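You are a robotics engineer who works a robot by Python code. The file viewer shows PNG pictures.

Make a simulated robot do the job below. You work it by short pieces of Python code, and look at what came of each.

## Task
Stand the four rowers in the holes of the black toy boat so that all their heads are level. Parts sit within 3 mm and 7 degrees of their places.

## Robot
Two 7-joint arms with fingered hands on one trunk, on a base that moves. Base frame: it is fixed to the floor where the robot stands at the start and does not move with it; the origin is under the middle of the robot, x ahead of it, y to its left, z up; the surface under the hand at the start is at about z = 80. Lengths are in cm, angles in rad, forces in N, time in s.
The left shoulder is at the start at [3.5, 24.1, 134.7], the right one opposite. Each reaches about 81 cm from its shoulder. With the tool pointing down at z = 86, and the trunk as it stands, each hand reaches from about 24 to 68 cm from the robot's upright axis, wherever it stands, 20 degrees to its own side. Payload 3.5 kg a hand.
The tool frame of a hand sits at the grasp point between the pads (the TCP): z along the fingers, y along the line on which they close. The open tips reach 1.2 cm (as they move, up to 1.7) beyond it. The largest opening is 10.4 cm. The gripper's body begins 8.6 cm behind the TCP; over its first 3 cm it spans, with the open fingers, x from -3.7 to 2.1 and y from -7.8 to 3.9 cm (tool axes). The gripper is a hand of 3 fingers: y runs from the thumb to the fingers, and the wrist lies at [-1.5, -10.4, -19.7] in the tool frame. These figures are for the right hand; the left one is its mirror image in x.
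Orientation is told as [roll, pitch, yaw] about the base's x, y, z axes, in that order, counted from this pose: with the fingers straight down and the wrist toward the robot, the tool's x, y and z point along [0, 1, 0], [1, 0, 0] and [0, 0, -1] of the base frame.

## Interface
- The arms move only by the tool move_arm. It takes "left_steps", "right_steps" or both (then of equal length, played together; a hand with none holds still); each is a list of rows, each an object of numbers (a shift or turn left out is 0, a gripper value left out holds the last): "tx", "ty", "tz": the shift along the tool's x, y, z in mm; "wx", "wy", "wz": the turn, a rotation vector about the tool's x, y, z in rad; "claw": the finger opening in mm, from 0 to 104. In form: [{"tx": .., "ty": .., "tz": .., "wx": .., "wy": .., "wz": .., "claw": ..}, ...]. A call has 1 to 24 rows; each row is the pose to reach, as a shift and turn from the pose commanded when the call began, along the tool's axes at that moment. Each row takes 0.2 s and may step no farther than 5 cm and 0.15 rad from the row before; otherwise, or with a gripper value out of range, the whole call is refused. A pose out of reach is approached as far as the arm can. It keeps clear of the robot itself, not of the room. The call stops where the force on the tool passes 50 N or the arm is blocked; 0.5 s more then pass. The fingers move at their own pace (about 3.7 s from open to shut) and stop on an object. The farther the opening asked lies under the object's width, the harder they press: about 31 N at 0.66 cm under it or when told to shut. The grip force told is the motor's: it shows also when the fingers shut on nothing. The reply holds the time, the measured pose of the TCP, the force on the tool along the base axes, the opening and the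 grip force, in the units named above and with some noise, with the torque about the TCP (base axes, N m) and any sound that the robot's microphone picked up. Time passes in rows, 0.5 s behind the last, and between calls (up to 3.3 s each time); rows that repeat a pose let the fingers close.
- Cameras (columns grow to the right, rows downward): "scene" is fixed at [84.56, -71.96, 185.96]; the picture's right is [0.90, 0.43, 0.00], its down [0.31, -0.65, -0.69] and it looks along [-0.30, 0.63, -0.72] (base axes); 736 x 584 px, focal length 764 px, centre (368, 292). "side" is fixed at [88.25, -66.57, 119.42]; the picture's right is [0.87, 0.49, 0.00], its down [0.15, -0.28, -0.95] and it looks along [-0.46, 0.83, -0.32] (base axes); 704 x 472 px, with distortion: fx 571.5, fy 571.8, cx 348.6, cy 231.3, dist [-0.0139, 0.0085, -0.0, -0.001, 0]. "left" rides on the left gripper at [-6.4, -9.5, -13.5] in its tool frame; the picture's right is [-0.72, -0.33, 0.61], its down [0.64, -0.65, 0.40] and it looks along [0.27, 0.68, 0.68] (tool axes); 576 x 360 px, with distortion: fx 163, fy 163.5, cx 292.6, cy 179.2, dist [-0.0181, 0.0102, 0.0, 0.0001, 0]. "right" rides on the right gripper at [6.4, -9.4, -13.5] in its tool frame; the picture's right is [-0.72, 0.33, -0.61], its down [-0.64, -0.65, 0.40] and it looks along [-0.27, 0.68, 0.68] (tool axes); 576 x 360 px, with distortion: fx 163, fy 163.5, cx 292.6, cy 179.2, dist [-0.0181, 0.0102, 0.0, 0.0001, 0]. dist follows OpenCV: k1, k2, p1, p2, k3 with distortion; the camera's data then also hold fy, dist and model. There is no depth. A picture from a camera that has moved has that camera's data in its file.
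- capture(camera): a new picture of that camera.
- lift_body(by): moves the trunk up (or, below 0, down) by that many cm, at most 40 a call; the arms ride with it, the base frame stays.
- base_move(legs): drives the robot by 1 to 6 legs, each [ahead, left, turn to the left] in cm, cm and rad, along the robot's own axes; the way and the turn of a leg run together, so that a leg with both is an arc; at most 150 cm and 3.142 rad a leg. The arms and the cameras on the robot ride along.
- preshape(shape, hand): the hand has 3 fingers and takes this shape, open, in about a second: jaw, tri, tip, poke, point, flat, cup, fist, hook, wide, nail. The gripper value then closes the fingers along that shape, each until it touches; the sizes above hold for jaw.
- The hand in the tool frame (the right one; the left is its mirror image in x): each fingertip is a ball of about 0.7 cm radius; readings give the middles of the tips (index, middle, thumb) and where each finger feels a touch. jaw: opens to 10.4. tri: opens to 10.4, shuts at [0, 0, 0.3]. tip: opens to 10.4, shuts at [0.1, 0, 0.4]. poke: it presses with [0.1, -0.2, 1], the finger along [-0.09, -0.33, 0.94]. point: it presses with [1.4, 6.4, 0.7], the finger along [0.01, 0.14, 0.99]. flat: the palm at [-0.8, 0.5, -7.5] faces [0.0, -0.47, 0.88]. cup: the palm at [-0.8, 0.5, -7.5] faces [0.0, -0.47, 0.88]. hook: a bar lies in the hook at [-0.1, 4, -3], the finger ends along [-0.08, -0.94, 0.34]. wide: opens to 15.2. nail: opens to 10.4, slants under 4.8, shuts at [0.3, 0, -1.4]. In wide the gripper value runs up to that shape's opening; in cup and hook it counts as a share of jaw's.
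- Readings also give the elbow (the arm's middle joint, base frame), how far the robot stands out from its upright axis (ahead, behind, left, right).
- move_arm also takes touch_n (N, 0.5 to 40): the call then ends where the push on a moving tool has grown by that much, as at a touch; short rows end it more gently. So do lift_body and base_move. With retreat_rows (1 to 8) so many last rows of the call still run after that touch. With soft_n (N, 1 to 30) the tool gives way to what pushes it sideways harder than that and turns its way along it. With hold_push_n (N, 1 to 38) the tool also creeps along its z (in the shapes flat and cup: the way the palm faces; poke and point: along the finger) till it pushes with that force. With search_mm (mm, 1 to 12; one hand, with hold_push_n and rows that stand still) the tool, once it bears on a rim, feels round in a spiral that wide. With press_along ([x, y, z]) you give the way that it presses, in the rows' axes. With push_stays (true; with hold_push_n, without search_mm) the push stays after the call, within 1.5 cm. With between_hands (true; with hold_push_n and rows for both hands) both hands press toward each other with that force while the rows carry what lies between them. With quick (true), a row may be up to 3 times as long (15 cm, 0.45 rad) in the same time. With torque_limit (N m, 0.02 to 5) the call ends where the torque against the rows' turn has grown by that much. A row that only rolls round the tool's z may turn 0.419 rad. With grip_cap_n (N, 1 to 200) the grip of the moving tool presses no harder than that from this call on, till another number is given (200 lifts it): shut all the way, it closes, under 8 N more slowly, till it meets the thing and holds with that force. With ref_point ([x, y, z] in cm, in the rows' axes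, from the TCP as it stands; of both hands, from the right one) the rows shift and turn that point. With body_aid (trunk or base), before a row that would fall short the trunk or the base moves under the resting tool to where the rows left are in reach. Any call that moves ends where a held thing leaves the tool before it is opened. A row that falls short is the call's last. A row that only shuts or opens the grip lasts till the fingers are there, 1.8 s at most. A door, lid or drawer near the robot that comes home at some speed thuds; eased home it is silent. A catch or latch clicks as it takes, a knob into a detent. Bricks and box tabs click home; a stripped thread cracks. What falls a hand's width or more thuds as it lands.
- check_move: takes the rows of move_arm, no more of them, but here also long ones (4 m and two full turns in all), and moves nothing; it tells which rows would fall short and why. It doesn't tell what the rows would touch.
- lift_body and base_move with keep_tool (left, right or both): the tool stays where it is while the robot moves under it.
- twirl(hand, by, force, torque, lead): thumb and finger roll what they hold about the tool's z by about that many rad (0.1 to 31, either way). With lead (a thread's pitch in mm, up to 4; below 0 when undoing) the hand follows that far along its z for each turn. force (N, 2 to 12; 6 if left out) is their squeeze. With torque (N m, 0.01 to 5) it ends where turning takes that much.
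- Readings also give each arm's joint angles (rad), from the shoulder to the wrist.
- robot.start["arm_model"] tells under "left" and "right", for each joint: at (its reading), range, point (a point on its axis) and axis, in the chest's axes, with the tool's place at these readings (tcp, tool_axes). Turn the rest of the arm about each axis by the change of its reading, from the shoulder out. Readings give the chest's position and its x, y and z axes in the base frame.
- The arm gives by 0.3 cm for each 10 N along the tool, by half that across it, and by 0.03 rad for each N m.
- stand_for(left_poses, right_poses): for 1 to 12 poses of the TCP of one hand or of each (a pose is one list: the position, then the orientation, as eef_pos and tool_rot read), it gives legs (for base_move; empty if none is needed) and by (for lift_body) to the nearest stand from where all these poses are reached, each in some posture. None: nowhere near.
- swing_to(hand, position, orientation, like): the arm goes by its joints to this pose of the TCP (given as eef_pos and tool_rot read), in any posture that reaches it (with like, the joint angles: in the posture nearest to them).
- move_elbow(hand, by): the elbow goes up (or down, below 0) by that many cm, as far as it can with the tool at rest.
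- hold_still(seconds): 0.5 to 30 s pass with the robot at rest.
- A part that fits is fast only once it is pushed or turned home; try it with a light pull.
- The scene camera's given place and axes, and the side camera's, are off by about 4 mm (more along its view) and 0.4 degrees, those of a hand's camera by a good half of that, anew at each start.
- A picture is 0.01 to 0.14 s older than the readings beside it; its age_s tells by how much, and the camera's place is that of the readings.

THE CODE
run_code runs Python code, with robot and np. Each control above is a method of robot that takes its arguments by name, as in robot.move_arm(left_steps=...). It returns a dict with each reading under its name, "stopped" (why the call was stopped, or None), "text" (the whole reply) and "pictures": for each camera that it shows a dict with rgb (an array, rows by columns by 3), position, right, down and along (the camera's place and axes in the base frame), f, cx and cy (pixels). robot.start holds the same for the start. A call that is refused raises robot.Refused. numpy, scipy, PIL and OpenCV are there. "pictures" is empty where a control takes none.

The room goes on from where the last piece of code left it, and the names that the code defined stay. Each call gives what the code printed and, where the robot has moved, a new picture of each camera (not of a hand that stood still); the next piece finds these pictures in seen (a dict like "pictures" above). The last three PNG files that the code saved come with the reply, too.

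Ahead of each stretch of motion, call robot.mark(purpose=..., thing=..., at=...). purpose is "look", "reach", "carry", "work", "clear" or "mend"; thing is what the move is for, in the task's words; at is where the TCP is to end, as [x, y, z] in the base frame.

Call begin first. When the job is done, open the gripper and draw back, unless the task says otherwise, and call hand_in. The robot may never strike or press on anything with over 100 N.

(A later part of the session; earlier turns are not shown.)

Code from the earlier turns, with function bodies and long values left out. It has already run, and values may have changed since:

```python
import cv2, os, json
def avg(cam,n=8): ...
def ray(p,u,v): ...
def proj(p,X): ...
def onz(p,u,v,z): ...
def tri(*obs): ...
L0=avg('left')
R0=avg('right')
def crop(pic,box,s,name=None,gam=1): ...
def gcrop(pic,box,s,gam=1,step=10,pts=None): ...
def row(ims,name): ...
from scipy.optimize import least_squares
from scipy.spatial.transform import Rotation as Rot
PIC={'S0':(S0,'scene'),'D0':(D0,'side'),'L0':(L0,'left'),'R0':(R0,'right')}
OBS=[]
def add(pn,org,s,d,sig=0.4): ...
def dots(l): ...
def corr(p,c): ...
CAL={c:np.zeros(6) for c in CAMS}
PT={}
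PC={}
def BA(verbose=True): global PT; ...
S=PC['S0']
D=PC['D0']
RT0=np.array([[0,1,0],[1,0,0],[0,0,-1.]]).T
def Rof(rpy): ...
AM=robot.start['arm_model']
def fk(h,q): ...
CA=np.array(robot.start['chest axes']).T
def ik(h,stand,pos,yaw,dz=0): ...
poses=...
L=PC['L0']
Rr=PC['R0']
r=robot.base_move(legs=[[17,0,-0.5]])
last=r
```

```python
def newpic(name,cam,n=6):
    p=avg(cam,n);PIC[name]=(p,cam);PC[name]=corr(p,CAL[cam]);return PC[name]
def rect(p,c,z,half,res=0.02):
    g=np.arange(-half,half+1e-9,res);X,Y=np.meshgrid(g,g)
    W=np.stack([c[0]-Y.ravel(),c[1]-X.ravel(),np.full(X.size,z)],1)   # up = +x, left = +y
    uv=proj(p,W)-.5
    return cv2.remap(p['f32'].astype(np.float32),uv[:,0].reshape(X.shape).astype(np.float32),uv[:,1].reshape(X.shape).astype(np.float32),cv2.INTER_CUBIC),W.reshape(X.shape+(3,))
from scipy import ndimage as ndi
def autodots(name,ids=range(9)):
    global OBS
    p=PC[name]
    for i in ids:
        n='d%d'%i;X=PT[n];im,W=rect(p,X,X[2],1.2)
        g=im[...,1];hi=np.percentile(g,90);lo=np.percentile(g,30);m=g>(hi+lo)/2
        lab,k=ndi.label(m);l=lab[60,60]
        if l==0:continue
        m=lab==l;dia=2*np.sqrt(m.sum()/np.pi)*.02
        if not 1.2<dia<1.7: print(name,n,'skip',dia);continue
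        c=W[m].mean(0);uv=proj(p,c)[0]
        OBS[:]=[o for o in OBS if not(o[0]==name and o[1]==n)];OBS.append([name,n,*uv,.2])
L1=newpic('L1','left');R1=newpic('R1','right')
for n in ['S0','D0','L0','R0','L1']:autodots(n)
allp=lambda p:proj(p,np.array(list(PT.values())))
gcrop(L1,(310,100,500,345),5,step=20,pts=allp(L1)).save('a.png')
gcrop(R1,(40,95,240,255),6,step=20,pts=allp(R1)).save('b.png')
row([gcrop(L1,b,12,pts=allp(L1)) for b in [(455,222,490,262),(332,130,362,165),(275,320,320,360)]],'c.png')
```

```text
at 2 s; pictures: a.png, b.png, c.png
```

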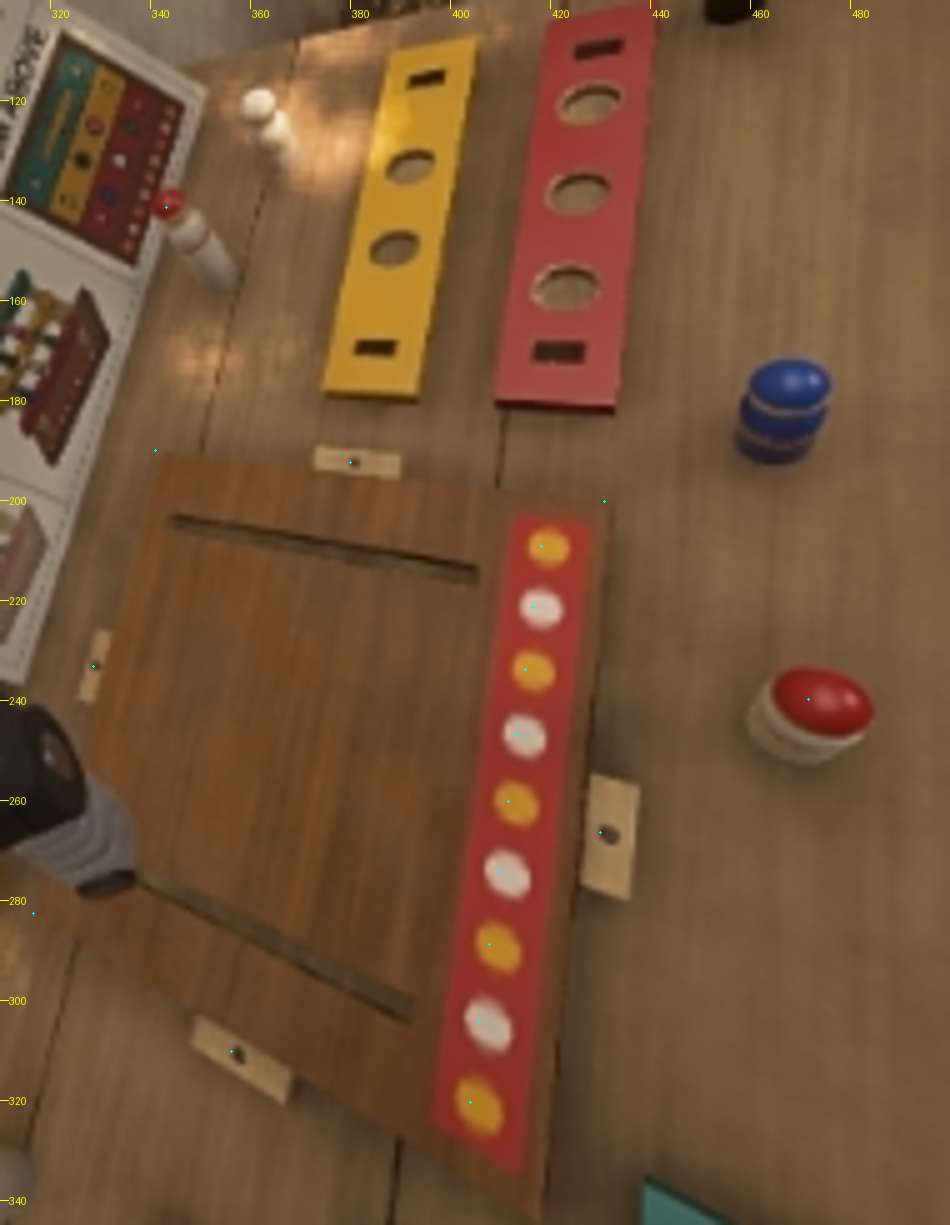

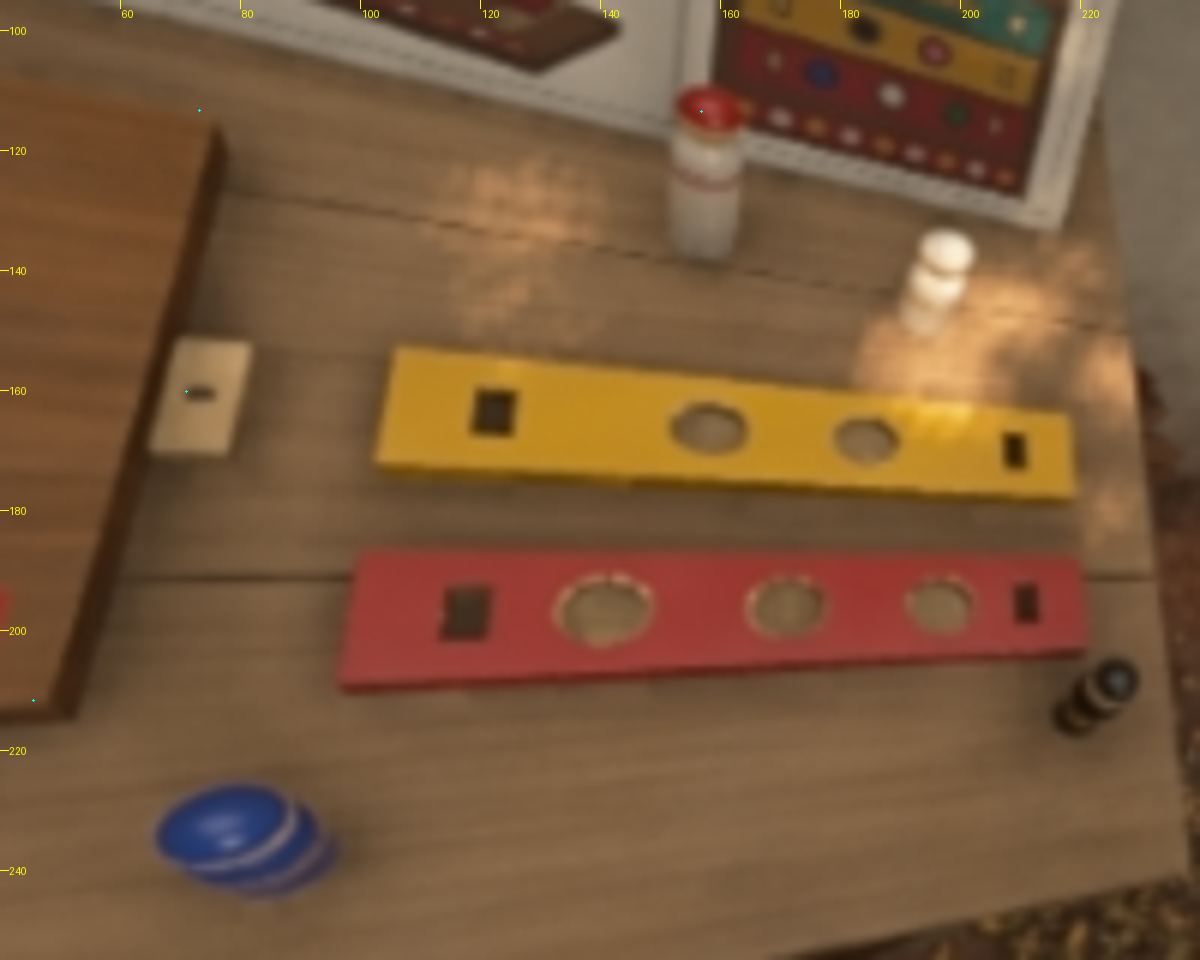

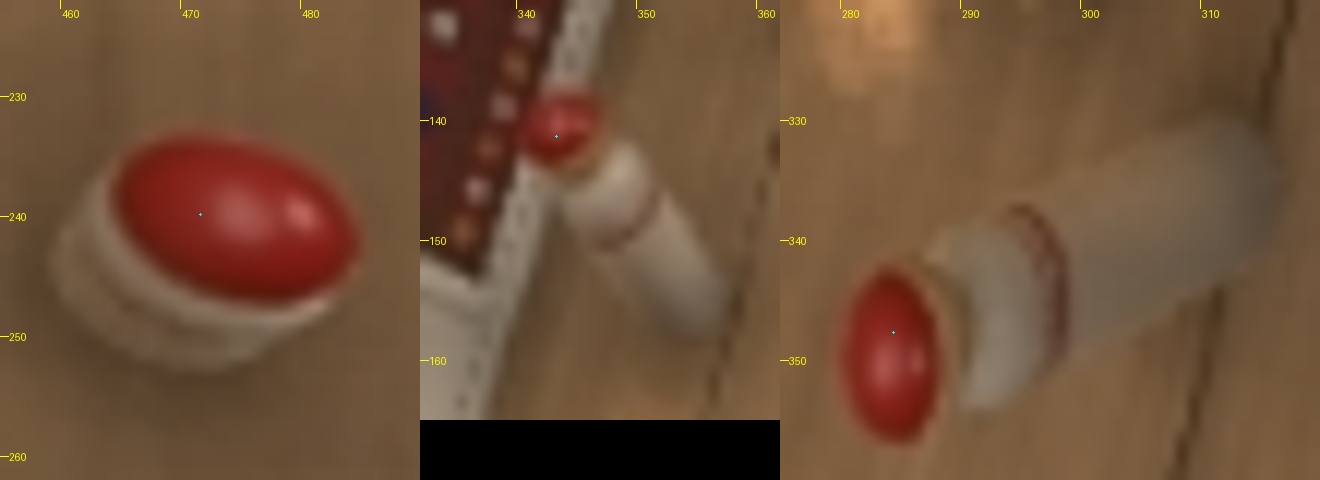

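```python
add('L1',(310,100),5,dict(sl=(609,835),sf=(237,1055),sn=(354,462),sr=(97,665),y1=(375,347),y2=(426,78),r1=(558,351),r2=(599,48),hBl=(789,388)),.35)
add('L1',(455,222),12,dict(hC=(232,221)),.4)
add('L1',(332,130),12,dict(hD=(568-420,133)),.4)
add('L1',(275,320),12,dict(hA=(903-780,351)),.6)
add('R1',(40,95),6,dict(sn=(199,393),y1=(494,412),y2=(1015,451),r1=(466,613),r2=(1026,604),hD=(709,115),hBl=(231,837)),.4)
add('L0',(280,0),4.5,dict(y1=(700,285),y2=(925,21),r1=(859,280),hBl=(1028,250)),.4)
add('R0',(40,40),4.5,dict(y1=(1004,694),r1=(974,790),hBl=(924,863)),.4)
add('S0',(250,140),2.4,dict(y1=(379,865),r1=(263,844),hBl=(168,749)),.5)
BA(['H','h','s','d4'])
def cur(r=None,h='left'):
    r=r or last;return np.array(r[h+'_eef_pos'],float),Rof(r[h+'_tool_rot'])
CMD=list(cur())
from scipy.interpolate import PchipInterpolator
def torows(ps,Rs,claws=None):
    p0,R0_=CMD;rows=[]
    for i,(p,R) in enumerate(zip(ps,Rs)):
        t=R0_.T@(p-p0)*10;w=Rot.from_matrix(R0_.T@R).as_rotvec()
        d=dict(zip(['tx','ty','tz','wx','wy','wz'],map(float,np.r_[t,w])))
        if claws is not None:d['claw']=float(claws)
        rows.append(d)
    return rows
def plan(wps,v=3.2,w=0.1,nmin=2):
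    # wps: list of (pos, rpy); a smooth path through them, eased at both ends
    p0,R0_=CMD;e0=Rot.from_matrix(R0_@RT0.T).as_euler('xyz')
    K=np.array([np.r_[p0,e0]]+[np.r_[p,([0,0,y] if np.isscalar(y) else y)] for p,y in wps])
    ln=lambda A:np.r_[0,np.cumsum(np.maximum(np.linalg.norm(np.diff(A[:,:3],axis=0),axis=1)/v,np.linalg.norm(np.diff(A[:,3:],axis=0),axis=1)/w)+1e-9)]
    s=ln(K);Q=PchipInterpolator(s,K)(np.linspace(0,s[-1],600));s=ln(Q)
    n=int(min(24,max(nmin,np.ceil(s[-1]+2))))
    sp=np.array([min(1,(i+1)/3,(n-i)/3) for i in range(n)]);t=np.cumsum(sp)/sp.sum()*s[-1]
    Z=np.stack([np.interp(t,s,Q[:,j]) for j in range(6)],1)
    return [z[:3] for z in Z],[Rof(z[3:]) for z in Z]
def brief(r):
    print('stopped:',r['stopped'],{k:r[k] for k in r if k.startswith('left_') and k!='left_shape'},'chest',r.get('chest position'),[l for l in r['text'].split('\n') if l.split(':')[0] not in robot.start])
def go(wps,claw=None,v=3.2,w=0.1,nmin=2,**kw):
    global last
    ps,Rs=plan(wps,v,w,nmin);r=robot.move_arm(left_steps=torows(ps,Rs,claw),**kw);last=r
    if r['stopped']:CMD[:]=cur(r)
    else:CMD[:]=[ps[-1],Rs[-1]]
    brief(r);return r
def chk(wps,**kw):
    ps,Rs=plan(wps,**kw);print(len(ps),robot.check_move(left_steps=torows(ps,Rs))['text'])
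c=PT['hC']
chk([([c[0]+2,c[1]+1,97],-.5),([c[0],c[1],90],-.5),([c[0],c[1],84.3],-.5),([c[0],c[1],95],-.5),([46,20,103],0),([47,40,103],.23),([50.8,49.2,97],.23),([50.8,49.2,88],.23)])
```

```text
cost 20.3369464466811 340 156
scene [ 0.15 -0.34 -0.12] [0.21 0.26 0.17]
side [-0.33  0.11  0.06] [ 0.05  0.14 -0.07]
left [ 0.01  0.13 -0.11] [-0.09  0.02  0.21]
right [-0.15 -0.04 -0.18] [-0.14 -0.03  0.02]
H1 [52.66 40.46 85.58] [0.22 0.29 0.3 ]
H4 [49.63 53.45 85.52] [0.24 0.36 0.33]
d4 [53.55  0.31 81.61] [0.16 0.14 0.21]
hA [64.69 26.92 89.87] [0.21 0.21 0.21]
hB [74.86 11.11 88.76] [0.21 0.19 0.21]
hBl [ 51.04 -17.16  84.92] [0.15 0.12 0.22]
hC [47.76 -6.65 86.54] [0.15 0.13 0.21]
hD [ 76.63 -19.92  87.7 ] [0.19 0.15 0.2 ]
hG [51.6  18.18 84.9 ] [0.18 0.18 0.23]
hO [57.57 23.58 84.98] [0.2  0.2  0.23]
hP [51.55 24.25 84.99] [0.19 0.2  0.23]
sf [58.53 15.12 80.74] [0.19 0.18 0.22]
sl [50.91 -0.29 80.74] [0.16 0.14 0.22]
sn [ 64.46 -10.86  80.75] [0.18 0.14 0.22]
sr [71.99  4.54 80.75] [0.2  0.18 0.22]
stern [54.52 32.3  95.55] [0.2  0.23 0.22]
 out R1 hBl [-0.3  -1.18]
24 left hand would fall short: row 1, 2, 3, 4, 5, 11, 12, 13, 14, 15, 16, 17, 18, 19, 20, 21, 22, 23, 24 (row 1: joint 4 at its end (1 is at the shoulder); short by 1.0 cm and 0.0 rad; another posture of the arm reaches the last pose; with body_aid the robot looks for a place from which the rows are in reach)
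left fingertips at the last pose, as now bent (base frame): [[56.6, 50.0, 87.8], [56.3, 51.6, 87.7], [45.0, 47.9, 87.9]]
at 2 s; pictures: scene, side
```

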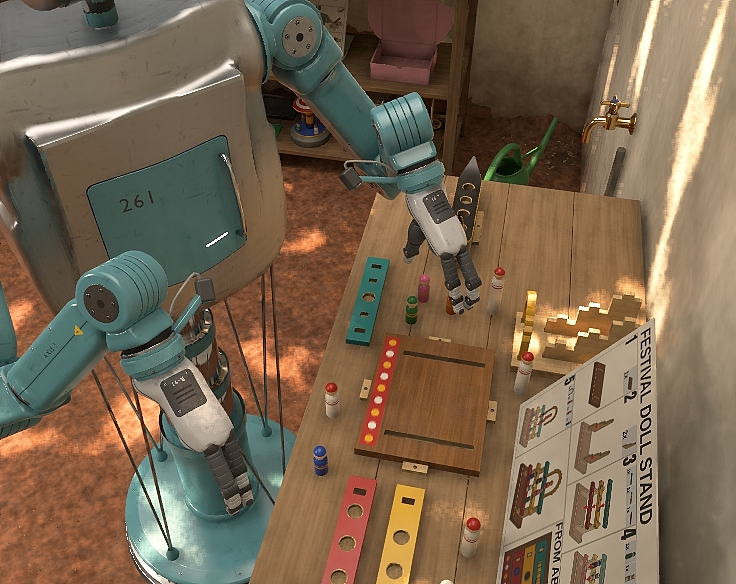

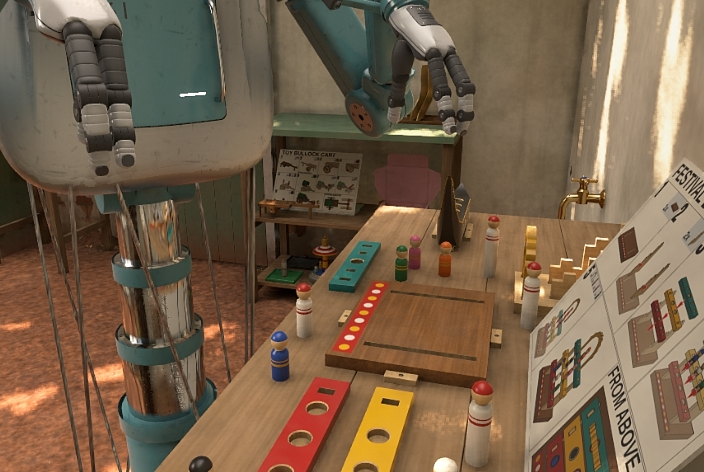

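```python
ST=(15.71,-4.15,-.5)
for p,y in [([57,-1.5,100],-.5),([50,-5.5,94],-.5),([47.8,-6.7,91],-.5),([55,0,96],-.4),([62,15,99],-.1),([62,30,100],.15),([58,42,99],.23),([50.7,49.2,96],.23),([50.7,49.2,88],.23),([52.7,40.5,96],.23)]:
    q,e,el=ik('left',ST,p,y);print(p,q,round(e,2),el)
chk([([57,-1.5,100],-.5),([50,-5.5,94],-.5),([c[0],c[1],90],-.5),([c[0],c[1],84.3],-.5)])
chk([([60,0,99],-.45),([63,15,99],-.1),([62,30,100],.15),([58,42,99],.23),([50.7,49.2,96],.23),([50.7,49.2,88],.23),([49.6,53.5,96],.23),([49.6,53.5,88],.23),([52.7,40.5,96],.23),([52.7,40.5,88],.23)])
```

```text
[57, -1.5, 100] [-0.07  0.5  -0.28  2.43  0.15 -1.56  0.54] 0.0 [ 36.79  27.25 107.79]
[50, -5.5, 94] [-0.17  0.42 -0.58  2.35 -0.19 -1.43  0.71] 0.0 [ 32.63  26.44 106.81]
[47.8, -6.7, 91] [-0.2   0.39 -0.66  2.26 -0.3  -1.35  0.77] 0.0 [ 31.07  26.04 106.57]
[55, 0, 96] [-0.23  0.46 -0.29  2.4  -0.02 -1.44  0.62] 0.0 [ 32.33  28.55 107.73]
[62, 15, 99] [-0.33  0.3   0.4   2.39  0.26 -1.47  0.31] 0.0 [ 28.26  27.57 107.29]
[62, 30, 100] [-0.33  0.2   0.91  2.27  0.45 -1.49  0.06] 0.0 [ 26.7   26.65 107.06]
[58, 42, 99] [-0.39  0.21  1.26  2.05  0.67 -1.42 -0.2 ] 0.0 [ 24.95  28.32 108.12]
[50.7, 49.2, 96] [-0.52  0.16  1.44  1.85  0.91 -1.29 -0.48] 0.0 [ 20.61  29.17 109.86]
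[50.7, 49.2, 88] [-0.58  0.16  1.24  1.63  0.96 -0.98 -0.55] 0.0 [ 19.61  29.53 110.49]
[52.7, 40.5, 96] [-0.56  0.05  1.22  2.13  0.74 -1.25 -0.21] 0.0 [ 18.28  26.44 109.5 ]
12 every row is in reach
left fingertips at the last pose, as now bent (base frame): [[52.5, -9.9, 84.1], [53.4, -8.5, 84.0], [42.5, -3.8, 84.2]]
24 every row is in reach
left fingertips at the last pose, as now bent (base frame): [[58.5, 41.3, 87.8], [58.2, 42.9, 87.7], [46.9, 39.2, 87.9]]
at 2 s; pictures: scene, side
```

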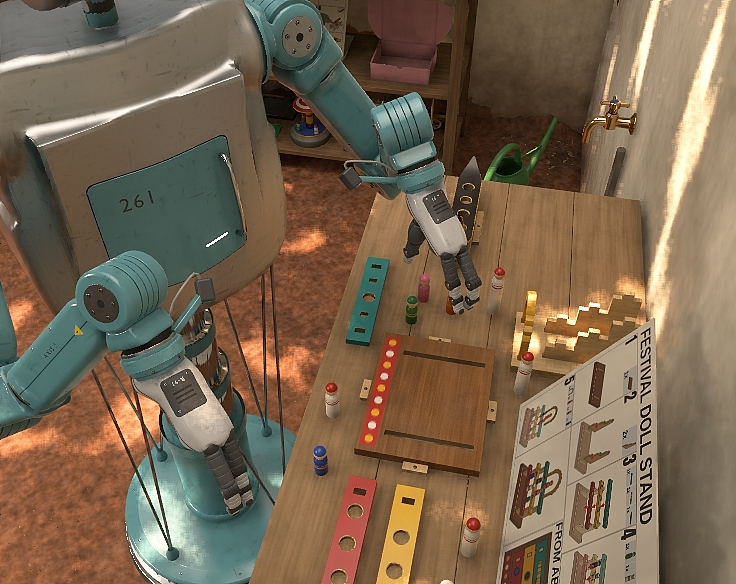

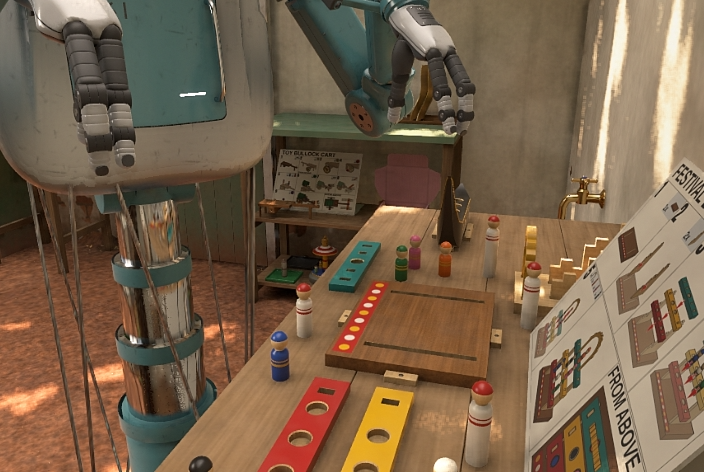

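```python
OFF=np.array([.2,.05,0])
def tcp_for(xy,z,yaw,off=None):
    o=Rof([0,0,yaw])@(OFF if off is None else off);return np.array([xy[0]-o[0],xy[1]-o[1],z])
robot.mark(purpose='reach',thing='shortest rower',at=tcp_for(c,84.3,-.5).tolist())
r=go([([57,-1.5,100],-.5),([50,-5.5,93.5],-.5),(tcp_for(c,89.5,-.5),-.5)],claw=45)
L2=newpic('L2','left')
gcrop(L2,(230,100,480,330),5,step=20,pts=allp(L2)).save('a.png')
print(CMD[0])
```

```text
stopped: None {'left_eef_pos': [47.64, -6.77, 89.58], 'left_tool_rot': [0.0, 0.0, -0.499], 'left_wrist_force': [0.2, 0.4, 0.5], 'left_torque': [0.0, 0.02, -0.02], 'left_finger_gap': 4.55, 'left_finger_force': 0.0, 'left_fingertips': [[-0.6, 2.95, 0.35], [1.05, 3.0, 0.42], [-0.03, -3.0, 0.27]], 'left_joint angles': [-0.304, 0.264, -0.569, 2.215, -0.356, -1.258, 0.646], 'left_elbow': [27.04, 24.49, 106.17]} chest [17.6, -4.85, 134.88] ["left joints allow a turn about the tool's z of: [5.236, -0.349]"]
[47.62 -6.8  89.5 ]
at 5 s; pictures: scene, left, side, a.png
```

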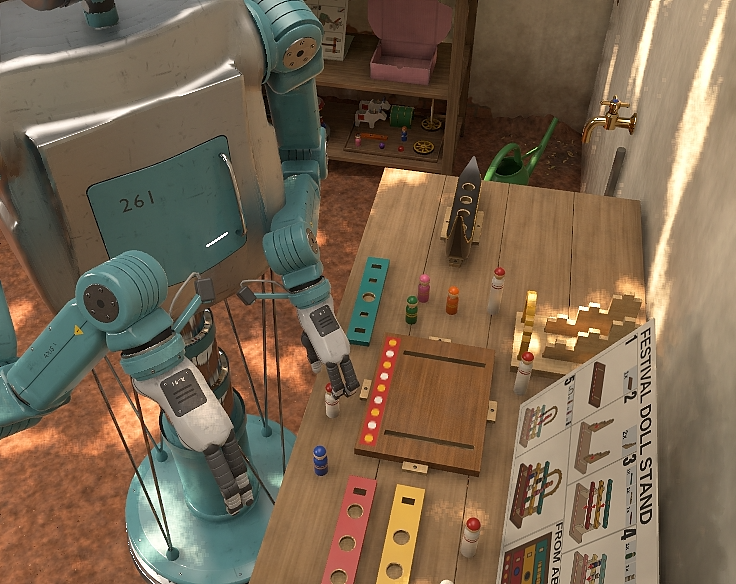

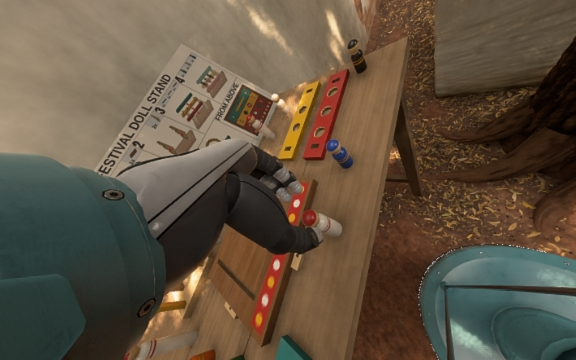

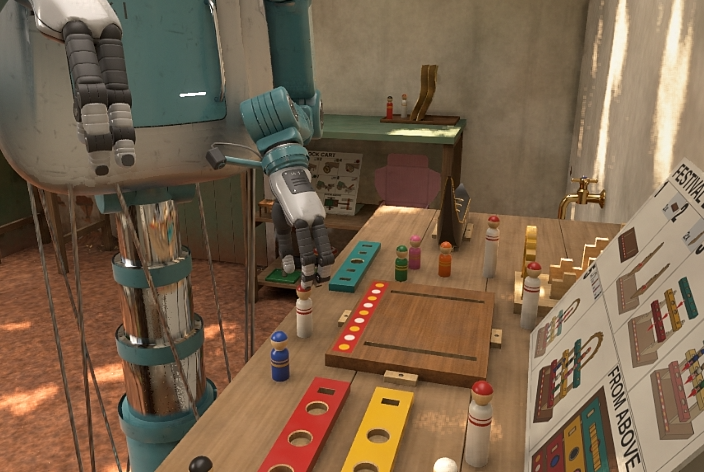

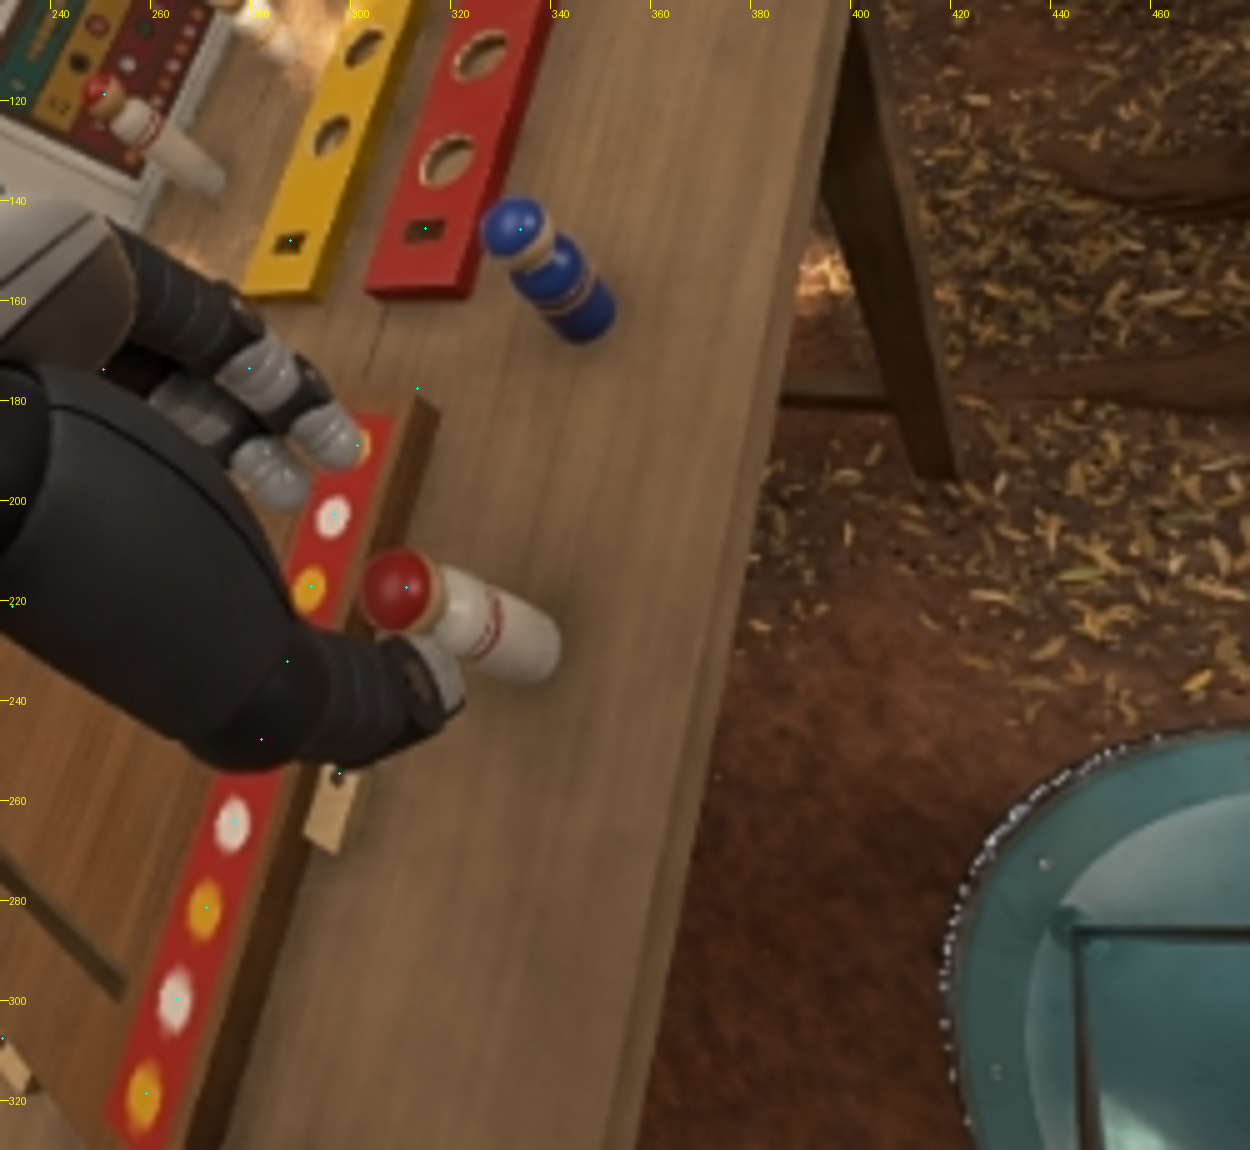

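```python
autodots('L2',[0,1,2,3,7])
add('L2',(230,100),5,dict(hC=(403,591),hBl=(517,232),hD=(103,95),y1=(289,243),r1=(424,231),sl=(338,778)),.35)
BA(['hC','sl'])
def tips(r=None):
    r=r or last;p,R=cur(r);return np.array(r['left_fingertips'])@R.T+p
def sph(p,X,rad,n=28):
    d=X-p['position'];d/=np.linalg.norm(d);a=np.cross(d,[.1,.2,1]);a/=np.linalg.norm(a);b=np.cross(d,a);t=np.linspace(0,2*np.pi,n,endpoint=False)[:,None]
    return proj(p,X+rad*(a*np.cos(t)+b*np.sin(t)))
def circ(p,X,rad,n=28):
    t=np.linspace(0,2*np.pi,n,endpoint=False);return proj(p,np.array(X)+rad*np.stack([np.cos(t),np.sin(t),0*t],1))
def look(cam,n=6): return corr(avg(cam,n),CAL[cam])
def around(p,X,hw,hh,s,pts=None,gam=.8):
    u,v=proj(p,X)[0].astype(int);b=(u-hw,v-hh,u+hw,v+hh);print('box',[int(x) for x in b],'scale',s);return gcrop(p,b,s,gam,pts=pts)
T=tips();ims=[]
for p in [look('scene'),look('side'),PC['L2']]:
    pts=np.vstack([sph(p,t,.7) for t in T]+[sph(p,PT['hC'],1.0),circ(p,[*PT['hC'][:2],80],1.1)])
    ims.append(around(p,cur()[0]-[0,0,3],32,45,9,pts))
row(ims[:2],'a.png');ims[2].save('b.png')
```

```text
cost 21.967803662987897 368 162
scene [ 0.16 -0.34 -0.04] [0.22 0.26 0.21]
side [-0.37  0.1   0.1 ] [ 0.06  0.16 -0.04]
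left [ 0.05  0.04 -0.1 ] [-0.1   0.01  0.27]
right [-0.14 -0.05 -0.17] [-0.17 -0.03  0.05]
hC [47.77 -6.66 86.59] [0.14 0.12 0.18]
sl [50.91 -0.3  80.78] [0.15 0.12 0.19]
 out R1 hBl [-0.36 -1.25]
box [298, 343, 362, 433] scale 9
box [270, 246, 334, 336] scale 9
box [279, 172, 343, 262] scale 9
at 5 s; pictures: a.png, b.png
```

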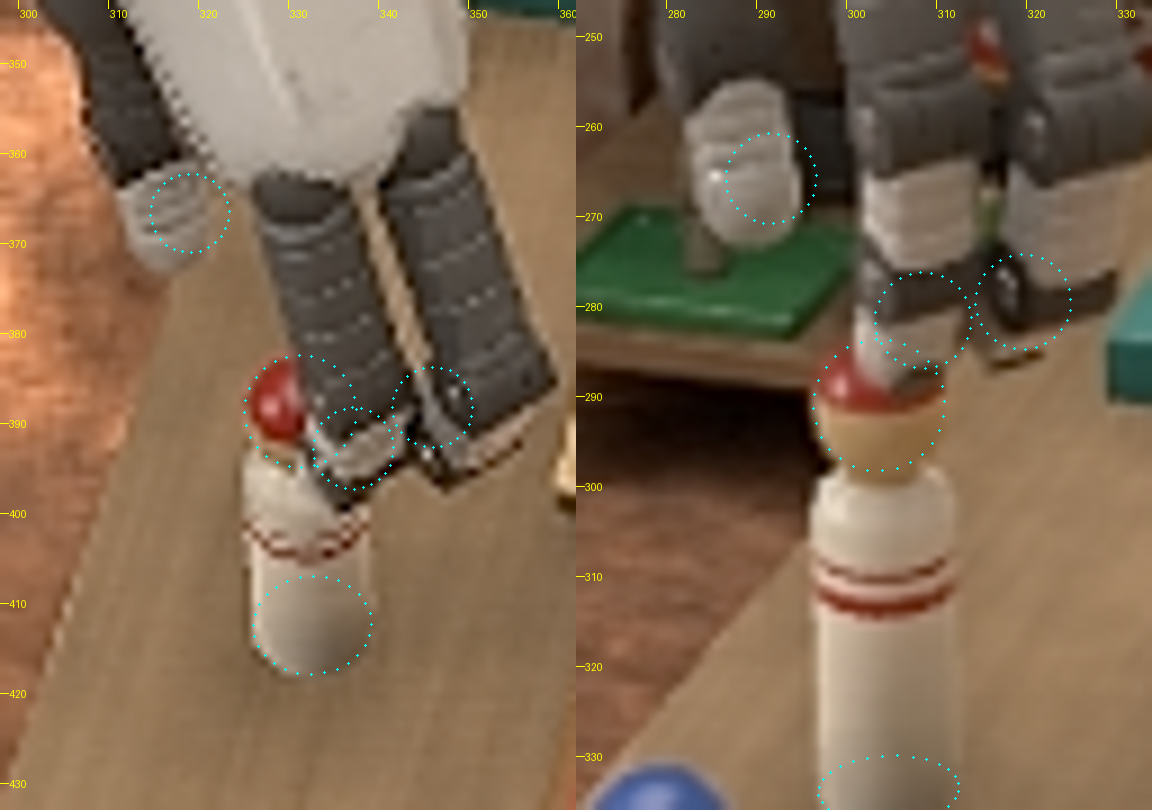

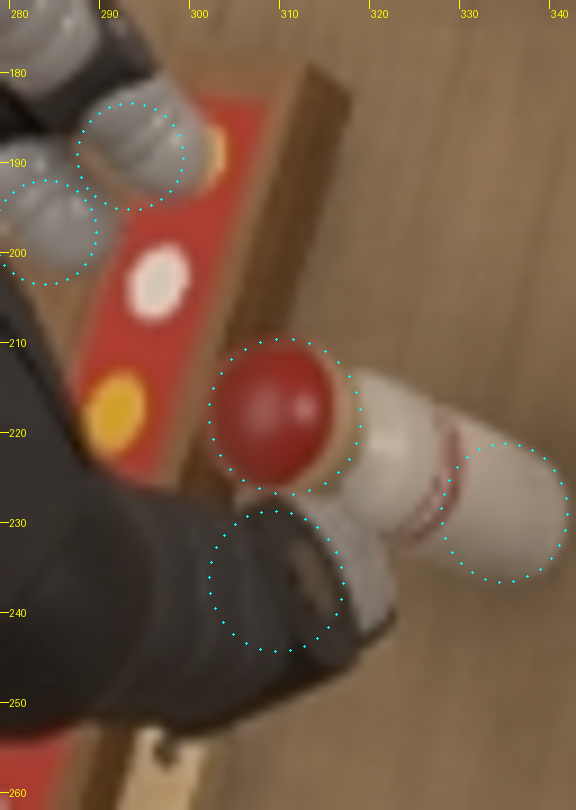

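```python
c=PT['hC']
r=go([(tcp_for(c,84.3,-.5),-.5)],v=2)
def grip(claw,n=1,**kw):
    global last
    r=robot.move_arm(left_steps=[{'claw':claw}]*n,**kw);last=r;brief(r);return r
r=grip(0,grip_cap_n=15)
def views(X,extra=lambda p:[],hw=32,hh=45):
    T=tips();ims=[];global V
    V={k:look(k) for k in('scene','side','left')}
    for p in V.values():
        pts=np.vstack([proj(p,T)]+extra(p))
        ims.append(around(p,X,hw,hh,9,pts))
    row(ims[:2],'a.png');ims[2].save('b.png')
views(cur()[0],lambda p:[sph(p,c,1.0),circ(p,[*c[:2],80],1.1)])
```

```text
stopped: None {'left_eef_pos': [47.53, -6.86, 84.41], 'left_tool_rot': [0.0, 0.0, -0.501], 'left_wrist_force': [-0.2, -0.5, -0.3], 'left_torque': [0.0, -0.01, 0.03], 'left_finger_gap': 4.55, 'left_finger_force': 0.0, 'left_fingertips': [[-0.6, 2.95, 0.35], [1.05, 3.0, 0.42], [-0.03, -3.0, 0.27]], 'left_joint angles': [-0.312, 0.255, -0.564, 2.028, -0.389, -1.079, 0.71], 'left_elbow': [26.89, 24.62, 106.08]} chest [17.61, -4.84, 134.88] ["left joints allow a turn about the tool's z of: [5.236, -0.524]"]
stopped: stopped in row 1 (left hand): the held thing left the tool; the commanded pose is now the measured one {'left_eef_pos': [47.53, -6.87, 84.43], 'left_tool_rot': [0.0, 0.0, -0.501], 'left_wrist_force': [-0.7, -0.5, -0.5], 'left_mean force': [-0.01, 0.17, 0.1], 'left_torque': [-0.03, 0.0, 0.0], 'left_finger_gap': 0.66, 'left_finger_force': 0.1, 'left_fingertips': [[-0.58, 0.58, 0.33], [1.08, 0.72, 0.34], [-0.01, -1.06, 0.23]], 'left_joint angles': [-0.314, 0.255, -0.564, 2.03, -0.389, -1.079, 0.71], 'left_elbow': [26.62, 24.31, 106.07]} chest [17.6, -4.84, 134.88] ['left_mean force: [-0.01, 0.17, 0.1]', 'right_mean force: [0.1, 0.14, -0.07]', "left joints allow a turn about the tool's z of: [5.236, -0.349]", 'stopped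 in row 1 (left hand): the held thing left the tool; the commanded pose is now the measured one']
box [297, 352, 361, 442] scale 9
box [269, 260, 333, 350] scale 9
box [264, 165, 328, 255] scale 9
at 9 s; pictures: scene, left, side, a.png, b.png
```

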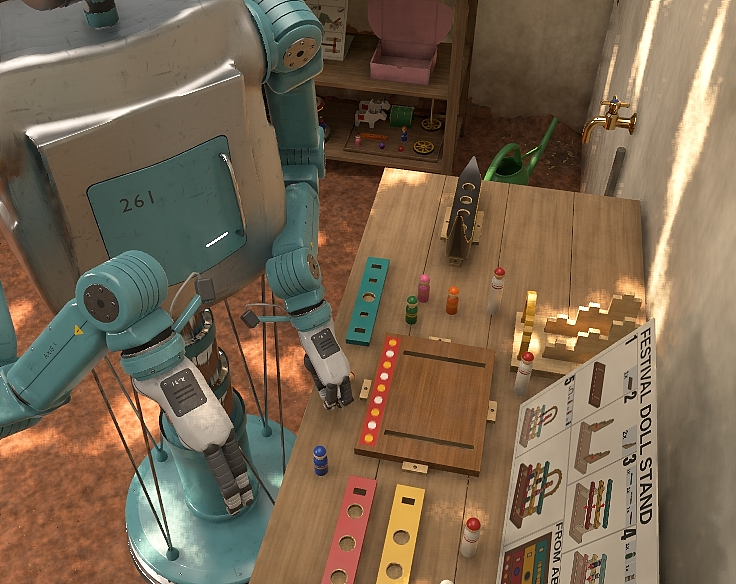

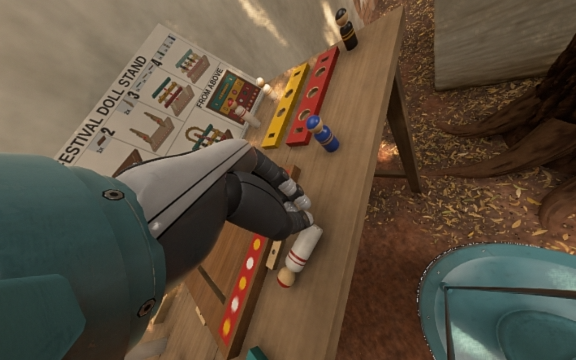

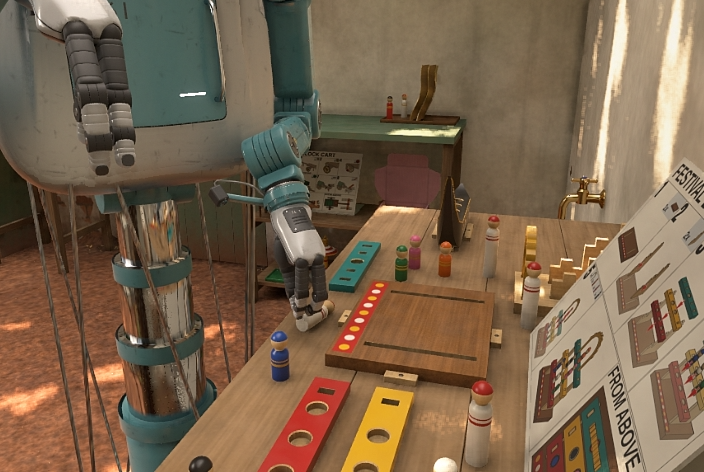

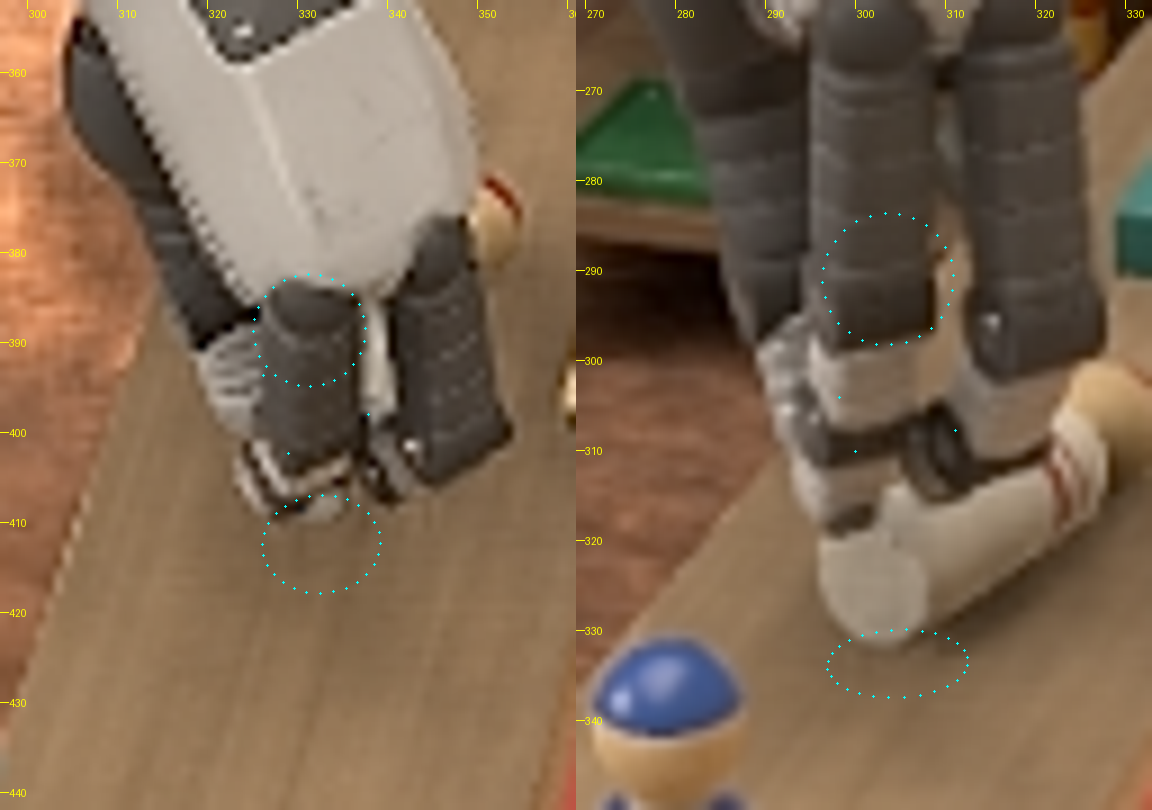

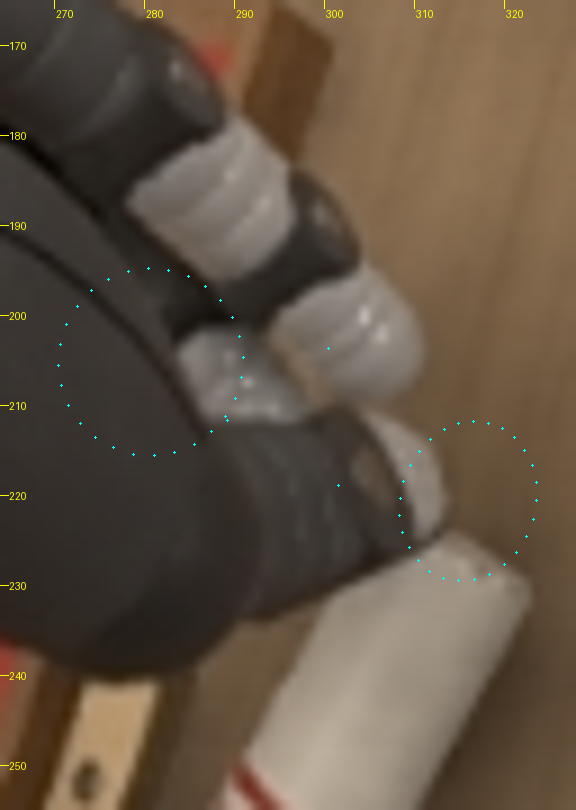

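```python
print(last['time_s'])
L3=newpic('L3','left');S3=look('scene');D3=look('side')
print('moved?',np.abs(L3['f32']-V['left']['f32'])[220:300,270:330].max())
autodots('L3',[0,1,2,3,4])
gcrop(L3,(215,100,365,345),5,.8,step=20,pts=allp(L3)).save('a.png')
gcrop(L3,(255,160,335,295),9,.7).save('b.png')
row([gcrop(D3,(275,250,345,340),9,.7),gcrop(S3,(300,340,370,430),9,.7)],'c.png')
```

```text
8.6
moved? 7.666666666666657
at 9 s; pictures: a.png, b.png, c.png
```

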